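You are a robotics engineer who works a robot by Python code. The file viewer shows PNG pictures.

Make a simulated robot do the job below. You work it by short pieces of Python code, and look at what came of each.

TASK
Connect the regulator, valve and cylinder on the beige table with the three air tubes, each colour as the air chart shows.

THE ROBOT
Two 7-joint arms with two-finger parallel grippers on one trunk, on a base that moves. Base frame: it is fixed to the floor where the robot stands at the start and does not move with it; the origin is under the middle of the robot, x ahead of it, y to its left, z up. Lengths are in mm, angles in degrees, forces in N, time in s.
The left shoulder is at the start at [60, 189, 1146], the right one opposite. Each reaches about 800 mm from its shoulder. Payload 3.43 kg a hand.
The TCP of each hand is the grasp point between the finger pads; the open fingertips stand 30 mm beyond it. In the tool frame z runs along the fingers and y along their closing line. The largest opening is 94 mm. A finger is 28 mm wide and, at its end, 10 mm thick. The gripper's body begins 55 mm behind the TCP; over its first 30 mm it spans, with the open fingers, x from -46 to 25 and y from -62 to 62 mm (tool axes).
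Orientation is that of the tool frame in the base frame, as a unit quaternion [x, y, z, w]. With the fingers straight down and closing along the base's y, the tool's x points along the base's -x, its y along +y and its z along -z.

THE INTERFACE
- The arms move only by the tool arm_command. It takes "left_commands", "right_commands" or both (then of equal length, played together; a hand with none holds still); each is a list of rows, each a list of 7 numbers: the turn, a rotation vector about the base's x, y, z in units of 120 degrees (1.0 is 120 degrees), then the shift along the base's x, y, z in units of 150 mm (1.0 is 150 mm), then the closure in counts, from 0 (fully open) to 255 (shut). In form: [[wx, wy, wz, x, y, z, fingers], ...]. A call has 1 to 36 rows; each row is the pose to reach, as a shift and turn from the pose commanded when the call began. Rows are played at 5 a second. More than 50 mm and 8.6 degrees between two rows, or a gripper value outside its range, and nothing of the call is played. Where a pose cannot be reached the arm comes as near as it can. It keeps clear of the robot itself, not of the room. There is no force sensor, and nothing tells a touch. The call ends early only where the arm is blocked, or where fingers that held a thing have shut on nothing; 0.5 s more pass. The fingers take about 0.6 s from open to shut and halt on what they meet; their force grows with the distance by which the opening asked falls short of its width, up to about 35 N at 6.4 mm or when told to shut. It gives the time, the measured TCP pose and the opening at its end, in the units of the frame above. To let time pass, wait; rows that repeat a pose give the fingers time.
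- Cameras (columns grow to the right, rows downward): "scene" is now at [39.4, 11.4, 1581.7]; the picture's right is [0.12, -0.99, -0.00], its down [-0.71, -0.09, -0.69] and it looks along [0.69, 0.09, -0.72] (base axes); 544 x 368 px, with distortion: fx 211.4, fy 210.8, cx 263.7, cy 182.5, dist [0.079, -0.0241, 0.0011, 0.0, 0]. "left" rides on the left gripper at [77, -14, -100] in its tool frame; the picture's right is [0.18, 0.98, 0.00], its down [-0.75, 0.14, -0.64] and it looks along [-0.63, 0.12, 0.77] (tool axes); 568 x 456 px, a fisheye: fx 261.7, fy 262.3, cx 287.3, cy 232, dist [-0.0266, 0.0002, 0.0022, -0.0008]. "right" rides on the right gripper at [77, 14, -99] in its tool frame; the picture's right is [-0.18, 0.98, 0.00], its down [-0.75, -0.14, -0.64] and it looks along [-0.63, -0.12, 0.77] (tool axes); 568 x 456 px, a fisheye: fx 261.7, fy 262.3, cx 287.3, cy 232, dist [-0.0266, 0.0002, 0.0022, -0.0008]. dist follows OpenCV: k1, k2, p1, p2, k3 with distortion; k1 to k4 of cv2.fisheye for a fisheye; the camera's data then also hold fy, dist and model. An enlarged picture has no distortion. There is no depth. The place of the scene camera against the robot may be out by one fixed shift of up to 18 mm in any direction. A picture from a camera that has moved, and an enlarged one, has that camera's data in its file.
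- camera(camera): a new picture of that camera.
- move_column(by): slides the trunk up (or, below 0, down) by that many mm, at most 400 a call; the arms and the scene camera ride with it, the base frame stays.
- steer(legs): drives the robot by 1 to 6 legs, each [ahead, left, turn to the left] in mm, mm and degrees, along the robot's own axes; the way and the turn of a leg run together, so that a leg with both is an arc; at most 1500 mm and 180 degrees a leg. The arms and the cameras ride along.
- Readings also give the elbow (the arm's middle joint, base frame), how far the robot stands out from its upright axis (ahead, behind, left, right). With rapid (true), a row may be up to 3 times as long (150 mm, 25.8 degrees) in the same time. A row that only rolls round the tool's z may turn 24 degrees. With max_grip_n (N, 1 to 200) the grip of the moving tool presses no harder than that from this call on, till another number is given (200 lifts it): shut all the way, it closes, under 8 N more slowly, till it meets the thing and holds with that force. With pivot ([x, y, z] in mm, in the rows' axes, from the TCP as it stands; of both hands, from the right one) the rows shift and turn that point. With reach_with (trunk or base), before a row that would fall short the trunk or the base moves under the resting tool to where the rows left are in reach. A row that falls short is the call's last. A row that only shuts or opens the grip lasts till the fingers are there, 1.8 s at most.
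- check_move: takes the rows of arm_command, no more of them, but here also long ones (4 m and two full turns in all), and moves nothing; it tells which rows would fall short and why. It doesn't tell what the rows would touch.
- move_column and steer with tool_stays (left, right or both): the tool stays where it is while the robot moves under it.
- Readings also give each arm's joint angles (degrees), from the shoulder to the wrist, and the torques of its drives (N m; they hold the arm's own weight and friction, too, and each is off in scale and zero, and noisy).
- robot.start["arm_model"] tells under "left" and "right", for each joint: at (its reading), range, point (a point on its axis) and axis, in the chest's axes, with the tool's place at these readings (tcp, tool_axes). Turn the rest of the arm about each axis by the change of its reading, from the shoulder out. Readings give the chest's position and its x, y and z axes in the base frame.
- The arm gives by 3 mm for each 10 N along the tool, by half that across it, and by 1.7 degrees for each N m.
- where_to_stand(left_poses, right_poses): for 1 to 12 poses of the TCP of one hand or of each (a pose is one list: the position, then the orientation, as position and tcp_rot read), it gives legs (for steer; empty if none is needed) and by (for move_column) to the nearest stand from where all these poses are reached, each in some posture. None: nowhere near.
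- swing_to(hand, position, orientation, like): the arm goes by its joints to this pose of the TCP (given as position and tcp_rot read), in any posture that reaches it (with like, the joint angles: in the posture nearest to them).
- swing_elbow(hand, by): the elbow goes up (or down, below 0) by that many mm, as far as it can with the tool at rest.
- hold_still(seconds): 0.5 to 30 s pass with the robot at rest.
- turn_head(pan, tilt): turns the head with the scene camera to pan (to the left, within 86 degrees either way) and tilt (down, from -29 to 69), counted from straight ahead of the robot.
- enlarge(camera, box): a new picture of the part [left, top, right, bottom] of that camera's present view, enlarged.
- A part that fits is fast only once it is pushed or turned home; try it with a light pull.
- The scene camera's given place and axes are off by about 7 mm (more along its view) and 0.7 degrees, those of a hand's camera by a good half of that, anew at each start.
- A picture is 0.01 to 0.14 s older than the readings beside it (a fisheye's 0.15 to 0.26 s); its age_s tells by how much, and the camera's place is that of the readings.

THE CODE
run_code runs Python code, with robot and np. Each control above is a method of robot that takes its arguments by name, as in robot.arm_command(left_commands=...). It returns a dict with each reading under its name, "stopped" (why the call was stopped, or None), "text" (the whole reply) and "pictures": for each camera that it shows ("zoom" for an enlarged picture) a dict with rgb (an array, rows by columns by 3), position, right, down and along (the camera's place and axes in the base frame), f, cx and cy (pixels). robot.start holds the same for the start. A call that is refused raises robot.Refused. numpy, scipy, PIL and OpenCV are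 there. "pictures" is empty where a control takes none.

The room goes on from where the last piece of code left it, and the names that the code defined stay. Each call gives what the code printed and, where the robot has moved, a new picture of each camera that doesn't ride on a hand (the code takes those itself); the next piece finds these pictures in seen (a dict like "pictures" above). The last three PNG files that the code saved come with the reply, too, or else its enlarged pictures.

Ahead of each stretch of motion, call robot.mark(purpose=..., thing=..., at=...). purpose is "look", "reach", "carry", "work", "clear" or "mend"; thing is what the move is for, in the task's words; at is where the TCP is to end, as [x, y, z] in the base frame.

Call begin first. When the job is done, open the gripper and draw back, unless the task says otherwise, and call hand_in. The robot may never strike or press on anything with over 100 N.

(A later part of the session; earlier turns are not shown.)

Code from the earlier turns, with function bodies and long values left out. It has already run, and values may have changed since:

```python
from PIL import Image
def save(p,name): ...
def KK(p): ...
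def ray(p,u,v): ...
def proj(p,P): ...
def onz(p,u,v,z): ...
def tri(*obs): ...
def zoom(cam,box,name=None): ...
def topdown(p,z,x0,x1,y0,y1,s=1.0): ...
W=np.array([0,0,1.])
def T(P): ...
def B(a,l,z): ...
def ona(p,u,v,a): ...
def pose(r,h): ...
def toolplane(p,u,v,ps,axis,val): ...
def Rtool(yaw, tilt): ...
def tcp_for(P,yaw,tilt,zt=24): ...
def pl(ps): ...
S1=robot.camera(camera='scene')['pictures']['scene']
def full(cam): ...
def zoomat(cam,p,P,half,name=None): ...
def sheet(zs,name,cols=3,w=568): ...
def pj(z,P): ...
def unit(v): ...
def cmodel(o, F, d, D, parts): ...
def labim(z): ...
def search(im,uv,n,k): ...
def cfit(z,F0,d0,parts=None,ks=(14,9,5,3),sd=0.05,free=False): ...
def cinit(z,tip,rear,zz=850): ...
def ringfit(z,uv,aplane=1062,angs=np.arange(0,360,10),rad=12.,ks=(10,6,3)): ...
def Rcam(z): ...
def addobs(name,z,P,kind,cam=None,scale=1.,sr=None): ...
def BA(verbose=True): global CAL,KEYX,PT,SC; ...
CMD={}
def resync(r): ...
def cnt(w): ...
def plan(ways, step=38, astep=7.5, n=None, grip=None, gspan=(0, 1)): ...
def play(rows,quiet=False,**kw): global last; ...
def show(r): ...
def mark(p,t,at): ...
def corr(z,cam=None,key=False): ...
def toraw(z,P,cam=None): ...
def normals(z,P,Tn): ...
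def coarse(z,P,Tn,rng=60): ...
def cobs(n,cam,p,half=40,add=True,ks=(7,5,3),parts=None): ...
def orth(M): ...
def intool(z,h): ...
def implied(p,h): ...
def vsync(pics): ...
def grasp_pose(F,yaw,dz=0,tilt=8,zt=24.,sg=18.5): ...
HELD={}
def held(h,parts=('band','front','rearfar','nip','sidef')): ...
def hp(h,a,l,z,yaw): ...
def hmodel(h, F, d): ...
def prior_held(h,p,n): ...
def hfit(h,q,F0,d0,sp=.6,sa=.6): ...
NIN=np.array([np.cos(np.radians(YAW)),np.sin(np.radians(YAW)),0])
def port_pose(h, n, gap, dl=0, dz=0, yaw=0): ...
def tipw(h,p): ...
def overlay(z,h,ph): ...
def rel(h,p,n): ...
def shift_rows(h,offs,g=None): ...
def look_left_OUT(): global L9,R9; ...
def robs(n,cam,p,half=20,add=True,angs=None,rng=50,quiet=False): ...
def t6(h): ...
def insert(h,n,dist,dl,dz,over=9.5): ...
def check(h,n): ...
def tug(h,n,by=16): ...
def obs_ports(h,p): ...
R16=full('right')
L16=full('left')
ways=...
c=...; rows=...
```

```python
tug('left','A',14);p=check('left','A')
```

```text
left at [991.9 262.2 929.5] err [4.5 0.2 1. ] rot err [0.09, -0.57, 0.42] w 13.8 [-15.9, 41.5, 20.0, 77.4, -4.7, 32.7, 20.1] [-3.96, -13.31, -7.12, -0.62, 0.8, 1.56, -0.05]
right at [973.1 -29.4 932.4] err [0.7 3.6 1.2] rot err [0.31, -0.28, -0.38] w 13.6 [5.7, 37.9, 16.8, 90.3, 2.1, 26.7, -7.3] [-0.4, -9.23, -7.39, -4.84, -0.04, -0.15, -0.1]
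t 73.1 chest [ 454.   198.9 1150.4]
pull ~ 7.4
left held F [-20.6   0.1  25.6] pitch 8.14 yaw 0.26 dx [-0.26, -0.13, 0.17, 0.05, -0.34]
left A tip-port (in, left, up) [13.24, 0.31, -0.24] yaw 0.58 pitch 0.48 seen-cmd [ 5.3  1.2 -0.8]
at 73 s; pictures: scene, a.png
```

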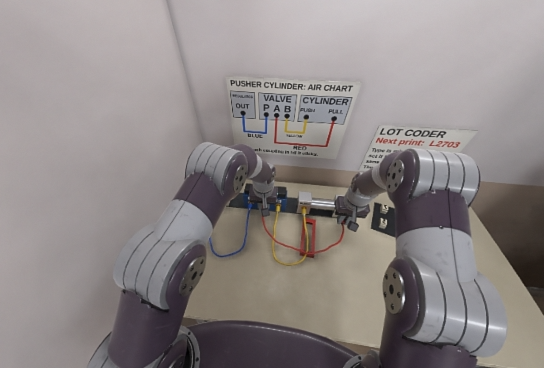

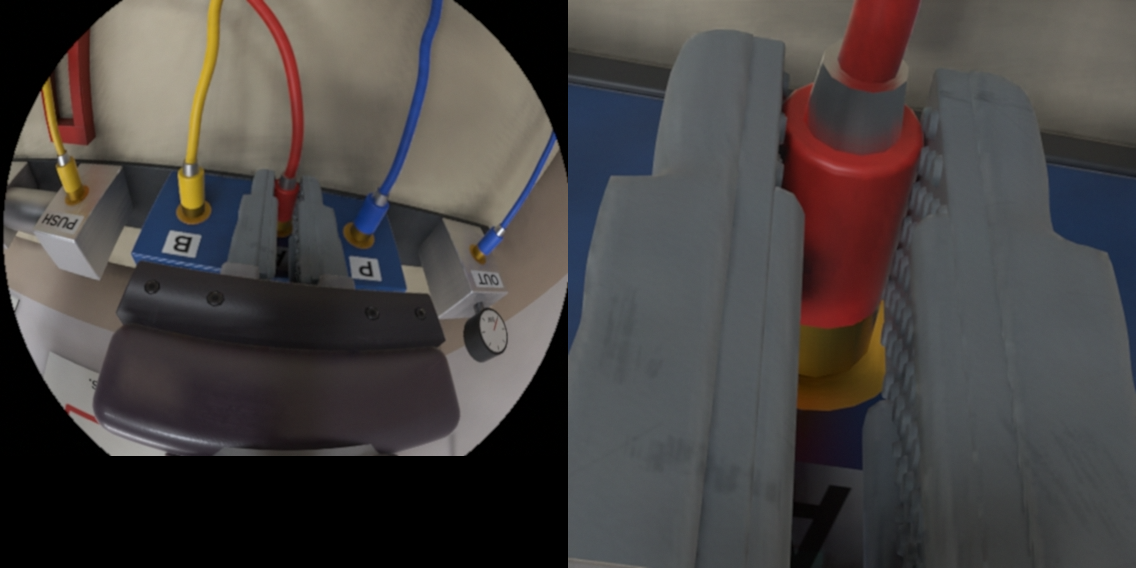

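```python
mark('clear','red coupling at A',B(820,330,1030))
play(shift_rows('left',[(3,0,0)],g=round(cnt(32))),quiet=True)
P0,R0_=CMD['left']
ways={'left':[(P0-NIN*25+W*45,R0_),(B(820,330,1030),R0_)]}
rows=plan(ways,grip={'left':0},gspan=(.4,1));c=robot.check_move(**rows)['text'];print(len(rows['left_commands']),c)
if 'every row' in c: play(rows)
R18=full('right');L18=full('left');R18=full('right')
fs=obs_ports('left',L18)+obs_ports('right',R18);BA(False)
F,d,v=hfit('right',held('right'),*prior_held('right',R16,'rR'),1.2,.6);HELD['right']=(F,d);rel('right',R18,'PULL')
z2=zoomat('left',L18,toraw(L18,tipw('right',R18),'left'),30)
sheet([L18,v,overlay(z2,'right',R18)],'a.png')
```

```text
9 every row is in reach
left at [ 821.2  329.9 1030.1] err [ 1.2 -0.1  0.1] rot err [-0.05, 0.02, 0.07] w 93.7 [-12.0, 0.1, 27.0, 117.7, -3.9, 27.3, 15.3] [-1.07, -6.79, -7.5, -3.35, -0.06, -0.16, 0.11]
right at [970.9 -30.5 931.6] err [-1.6  2.4  0.4] rot err [0.31, -0.28, -0.38] w 13.6 [5.7, 38.3, 16.7, 89.8, 2.1, 27.0, -7.2] [-0.47, -9.22, -7.28, -4.96, -0.03, -0.16, -0.05]
t 76.3 chest [ 450.8  199.2 1150.1]
OUT left dC [1.2 1.1 0.2] rms 0.06 n 54
P left dC [-0.8  0.8  1.4] rms 0.08 n 53
A left dC [-0.9  1.   1.3] rms 0.1 n 55
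B left not seen 0
PUSH left dC [0.1 0.5 0.2] rms 0.12 n 57
PULL left dC [ 1.2 -1.  -1. ] rms 0.14 n 70
B right dC [ 0.7 -0.7  0.4] rms 0.39 n 55
PUSH right dC [ 0.4 -0.8  0.4] rms 0.42 n 53
PULL right dC [ 0.3 -0.9  0.3] rms 0.34 n 22
right held F [-19.6   0.5  28.5] pitch 7.88 yaw -0.42 dx [-0.05, 0.24, 0.99, 0.14, -0.42]
right PULL tip-port (in, left, up) [-10.44, 1.48, 2.28] yaw -0.72 pitch 0.3 seen-cmd [-1.6  2.2  2.2]
at 76 s; pictures: scene, a.png
```

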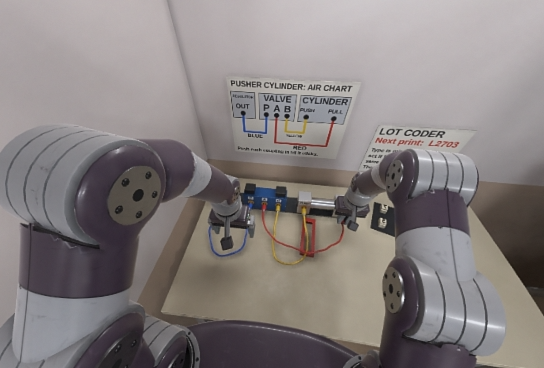

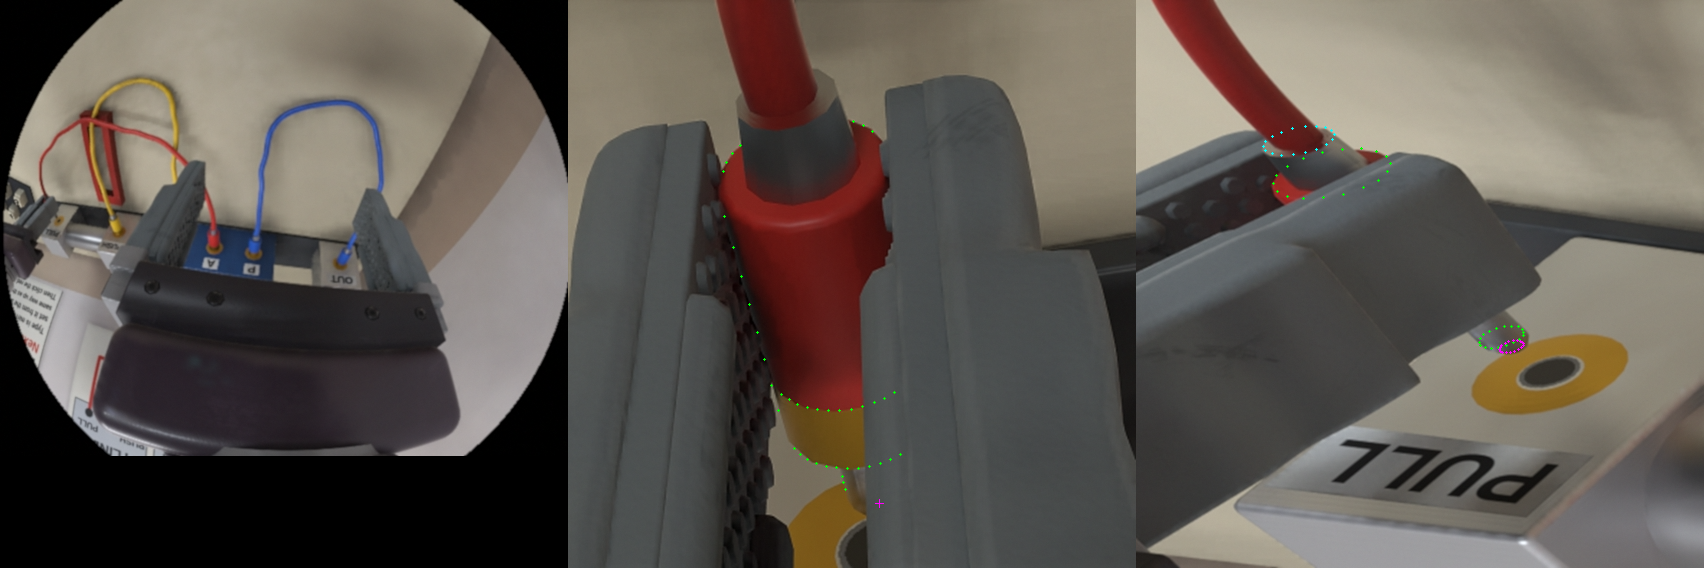

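```python
mark('work','red coupling into cylinder PULL',port_pose('right','PULL',0)[0])
insert('right','PULL',10.4,-1.6,-2.4,over=9)
p=check('right','PULL')
```

```text
entered, force ~ 2.9
left at [ 816.8  330.7 1029.8] err [-3.2  0.7 -0.2] rot err [0.32, 0.1, -0.15] w 93.7 [-12.0, 0.3, 27.0, 117.6, -4.1, 27.3, 15.5] [-0.64, -6.63, -7.34, -3.52, -0.03, -0.18, 0.09]
right at [995.5 -32.  930.7] err [-10.3   2.5   1.9] rot err [0.06, 0.79, 0.06] w 13.6 [5.5, 44.4, 13.7, 81.8, 1.3, 33.0, -6.5] [-0.24, -11.57, -11.59, -12.91, -0.05, -4.49, 0.02]
t 78.5 chest [ 446.6  200.7 1150.4]
pressed, force ~ 18.8
right held F [-19.5   0.3  28.7] pitch 8.21 yaw -1.02 dx [-0.01, -0.25, -0.26, -0.33, -0.6]
right PULL tip-port (in, left, up) [14.14, -0.56, -0.6] yaw -1.01 pitch -1.04 seen-cmd [-10.    2.    2.7]
at 79 s; pictures: scene, a.png
```

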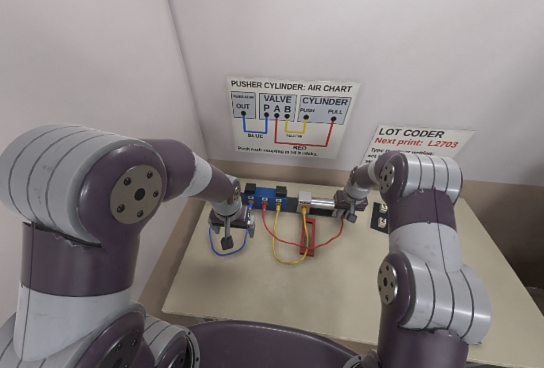

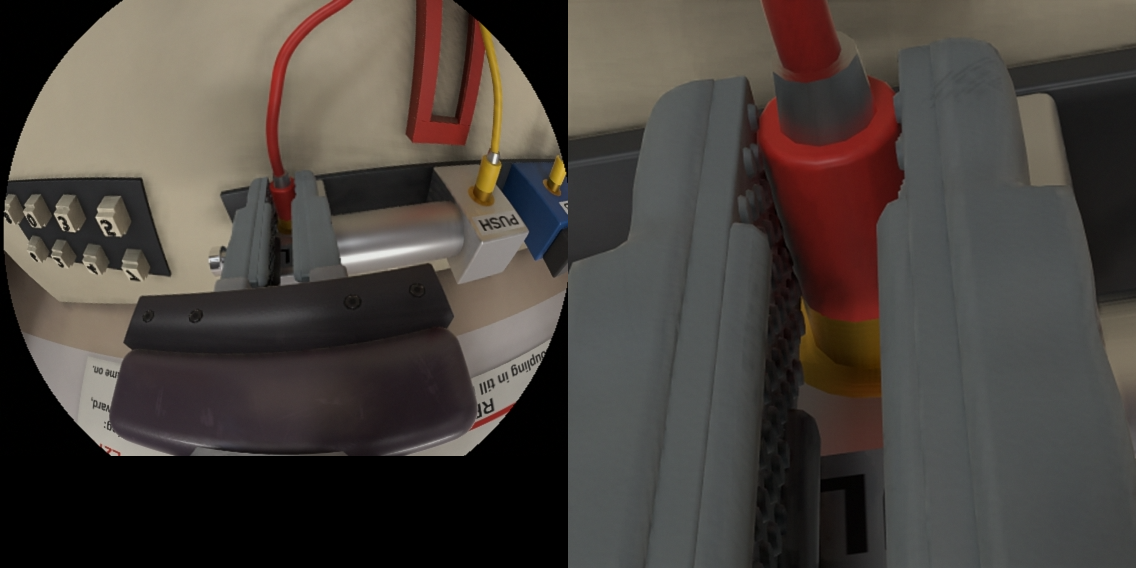

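```python
tug('right','PULL',14.5);p=check('right','PULL')
```

```text
left at [ 820.7  330.1 1028.3] err [ 0.7  0.1 -1.7] rot err [0.33, 0.22, -0.04] w 93.7 [-12.1, 0.0, 27.0, 117.8, -4.1, 27.3, 15.6] [-1.11, -7.45, -6.81, -3.04, -0.07, -0.27, 0.11]
right at [994.7 -31.5 929.7] err [3.4 3.  0.9] rot err [-0.09, -0.59, -0.05] w 13.6 [5.6, 42.0, 15.0, 84.6, 1.6, 29.7, -7.0] [1.5, -8.95, -5.87, -2.11, -0.3, 1.35, 0.01]
t 79.6 chest [ 452.9  201.  1150. ]
pull ~ 6.5
right held F [-19.5   0.3  28.8] pitch 8.43 yaw -0.87 dx [-0.07, -0.22, -0.32, -0.55, -0.45]
right PULL tip-port (in, left, up) [13.92, -0.63, -0.36] yaw -0.83 pitch 0.04 seen-cmd [3.8 1.9 2.1]
at 80 s; pictures: scene, a.png
```

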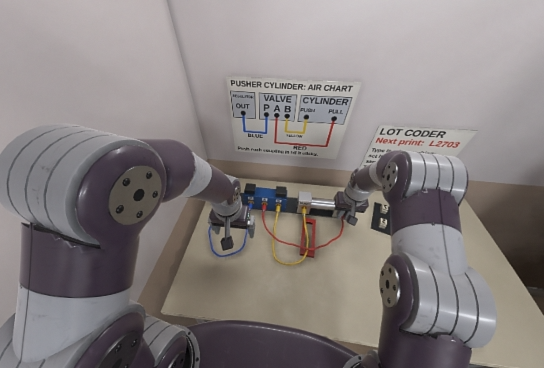

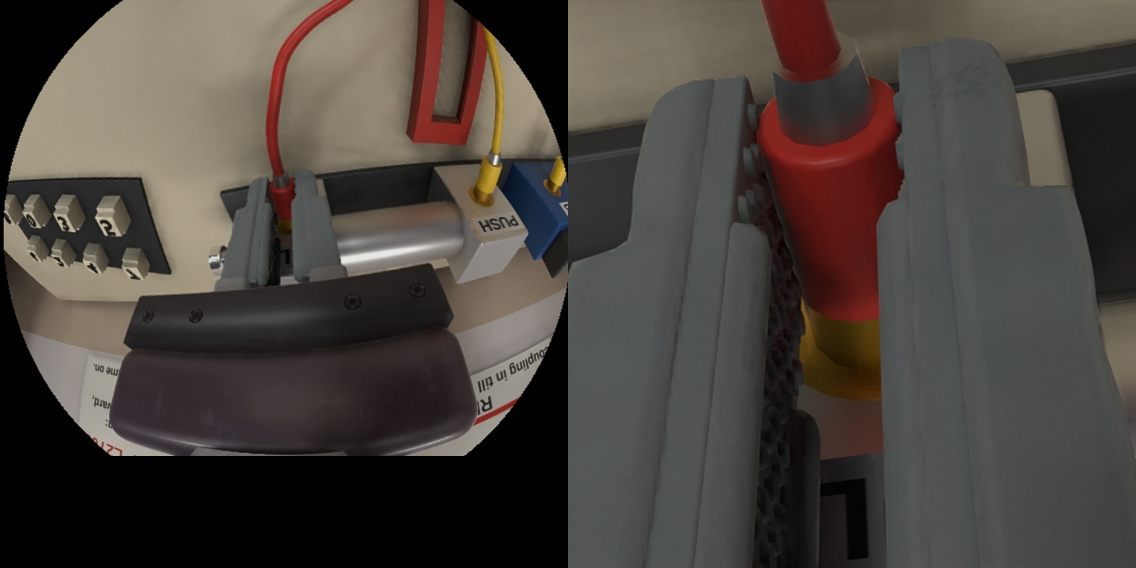

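```python
mark('clear','red coupling at PULL',B(820,-50,1030))
play(shift_rows('right',[(3,0,0)],g=round(cnt(36))),quiet=True)
P0,R0_=CMD['right']
ways={'right':[(P0-NIN*25+W*45,R0_),(B(820,-50,1030),R0_)]}
rows=plan(ways,grip={'right':0},gspan=(.3,1));c=robot.check_move(**rows)['text'];print(c)
if 'every row' in c: play(rows)
R19=full('right');L19=full('left');S19=full('scene');R19=full('right')
zs=[zoomat(c,p,toraw(p,PT[n]-NIN*10,c),40) for n,c,p in(('OUT','left',L19),('P','left',L19),('A','scene',S19),('B','scene',S19),('PUSH','scene',S19),('PULL','scene',S19))]
sheet(zs,'a.png')
z=zoom('scene',[195,165,365,280]);sheet([z,L19,R19],'b.png')
a=topdown(corr(S1,'scene'),872,650,1200,-250,600,.9);b=topdown(corr(S19,'scene'),872,650,1200,-250,600,.9)
Image.fromarray(np.hstack([a,b])).save('c.png')
```

```text
every row is in reach
left at [ 820.4  330.2 1028.4] err [ 0.4  0.2 -1.6] rot err [0.32, 0.1, -0.15] w 93.7 [-12.0, 0.3, 27.0, 117.6, -4.1, 27.3, 15.5] [-0.71, -7.14, -7.23, -3.31, 0.0, -0.19, 0.05]
right at [ 819.7  -49.5 1030.3] err [-0.3  0.5  0.3] rot err [0.08, -0.14, -0.17] w 94.1 [12.2, 3.4, 20.5, 122.0, 3.9, 26.1, -15.4] [-0.3, -3.61, -5.64, -5.27, 0.0, -0.2, -0.09]
t 83.3 chest [ 450.2  199.7 1149.2]
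at 83 s; pictures: scene, a.png, b.png, c.png
```

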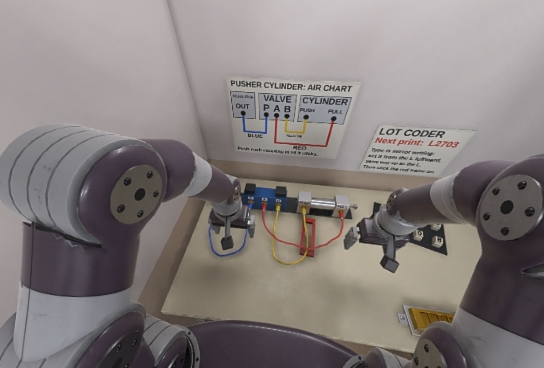

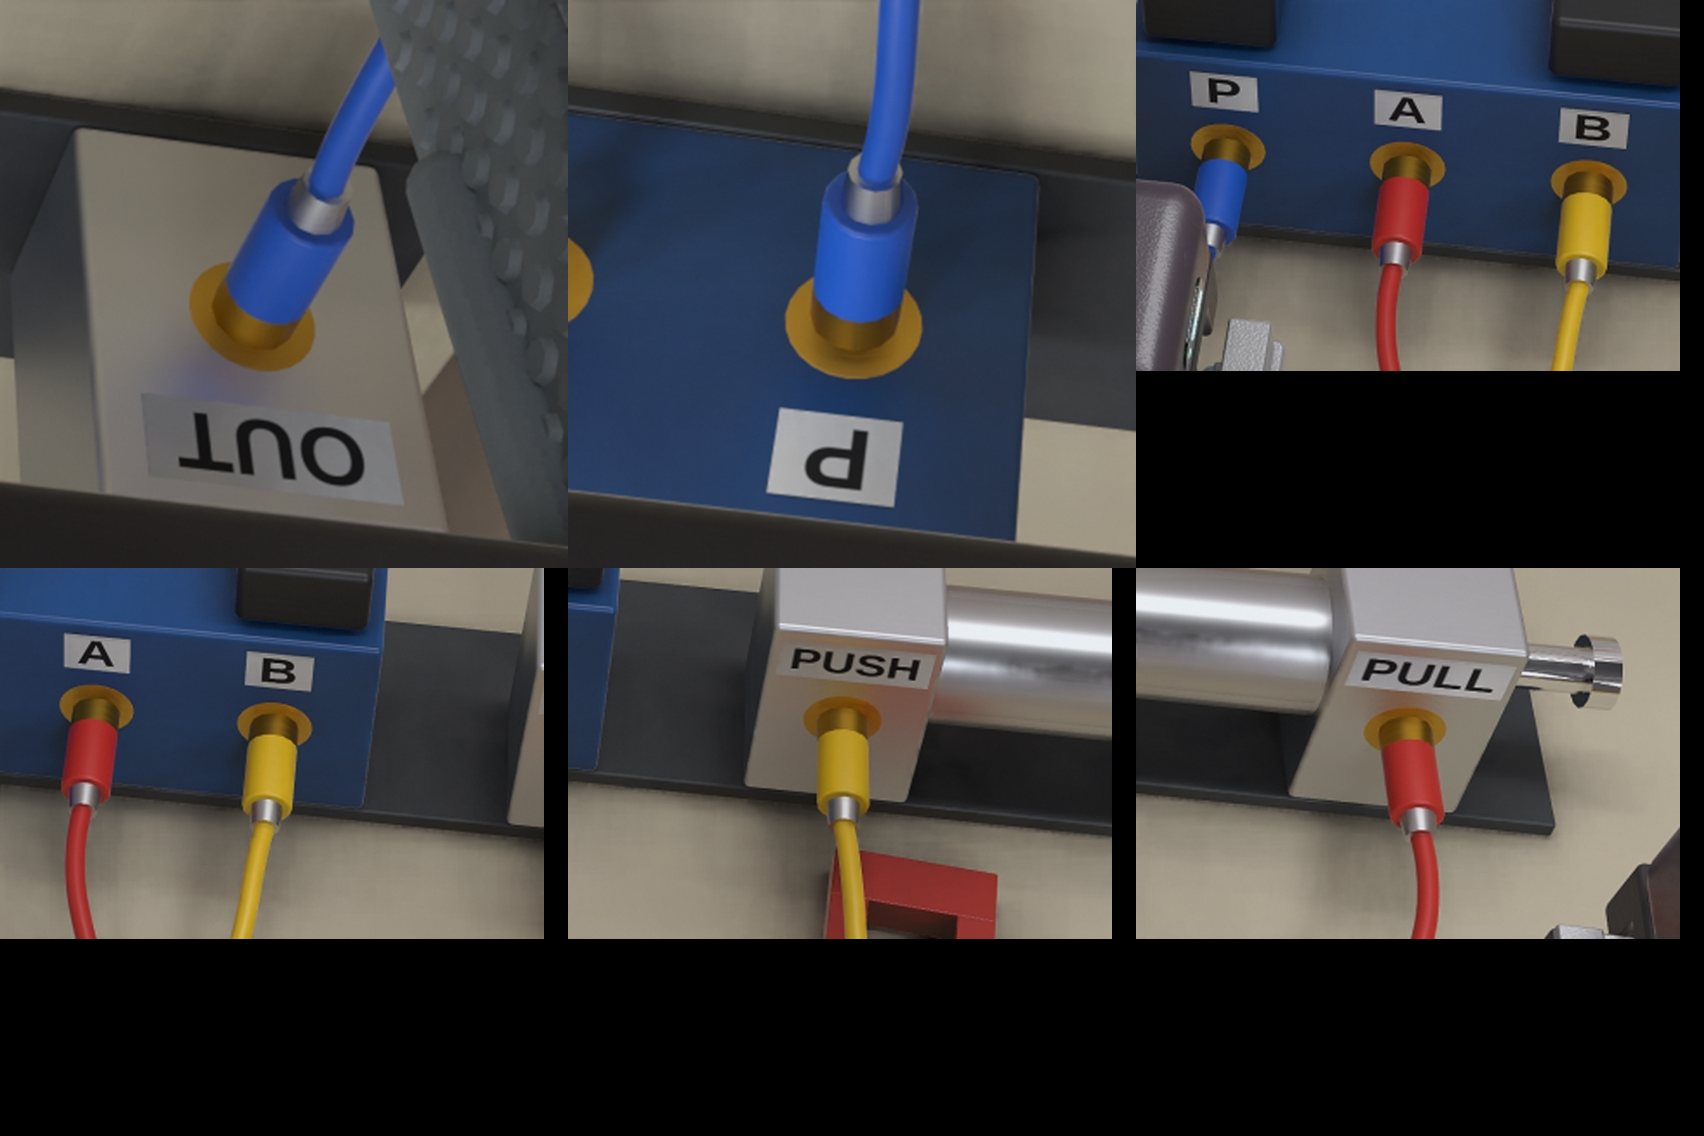

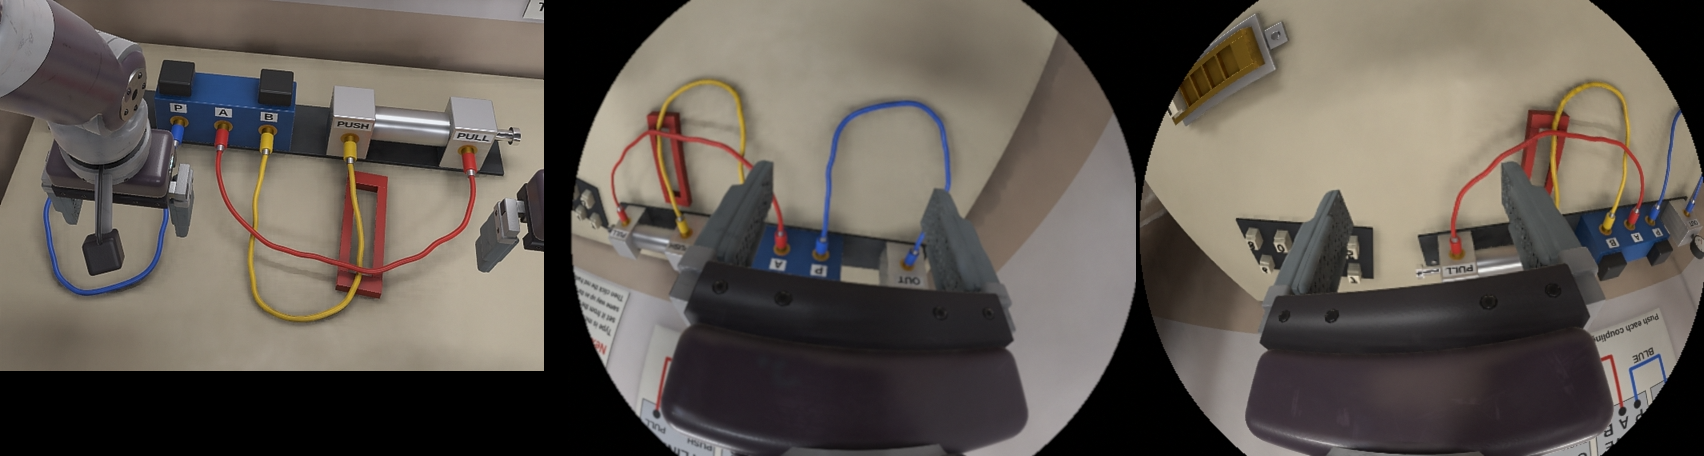

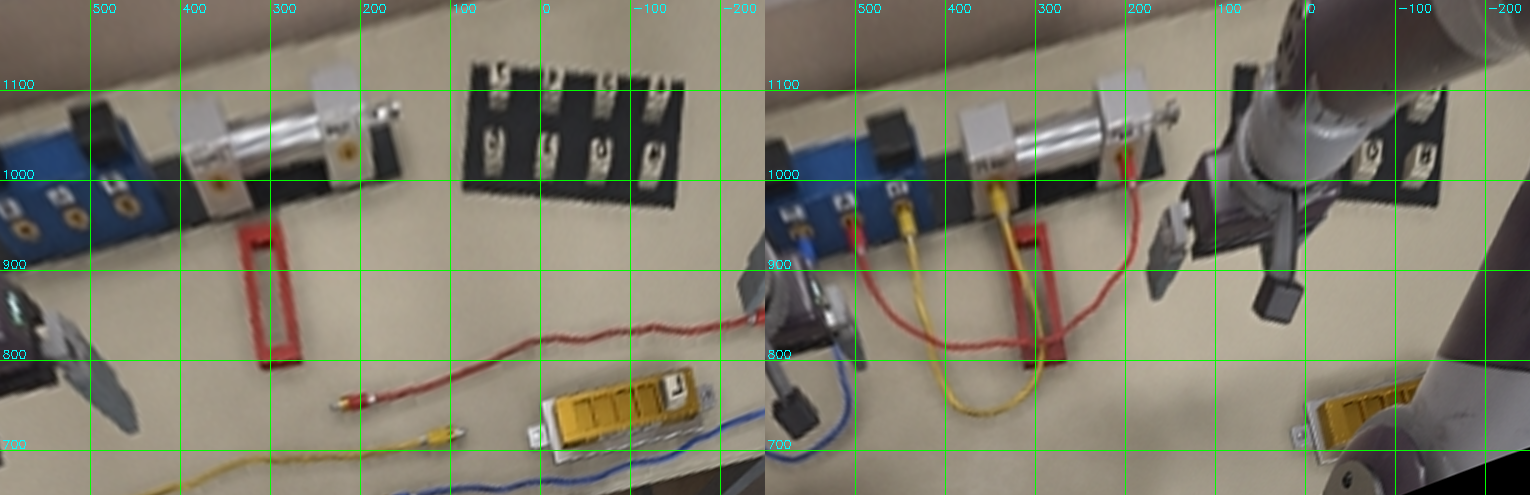

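Request:
hand_in()

```text
Handed in.
```

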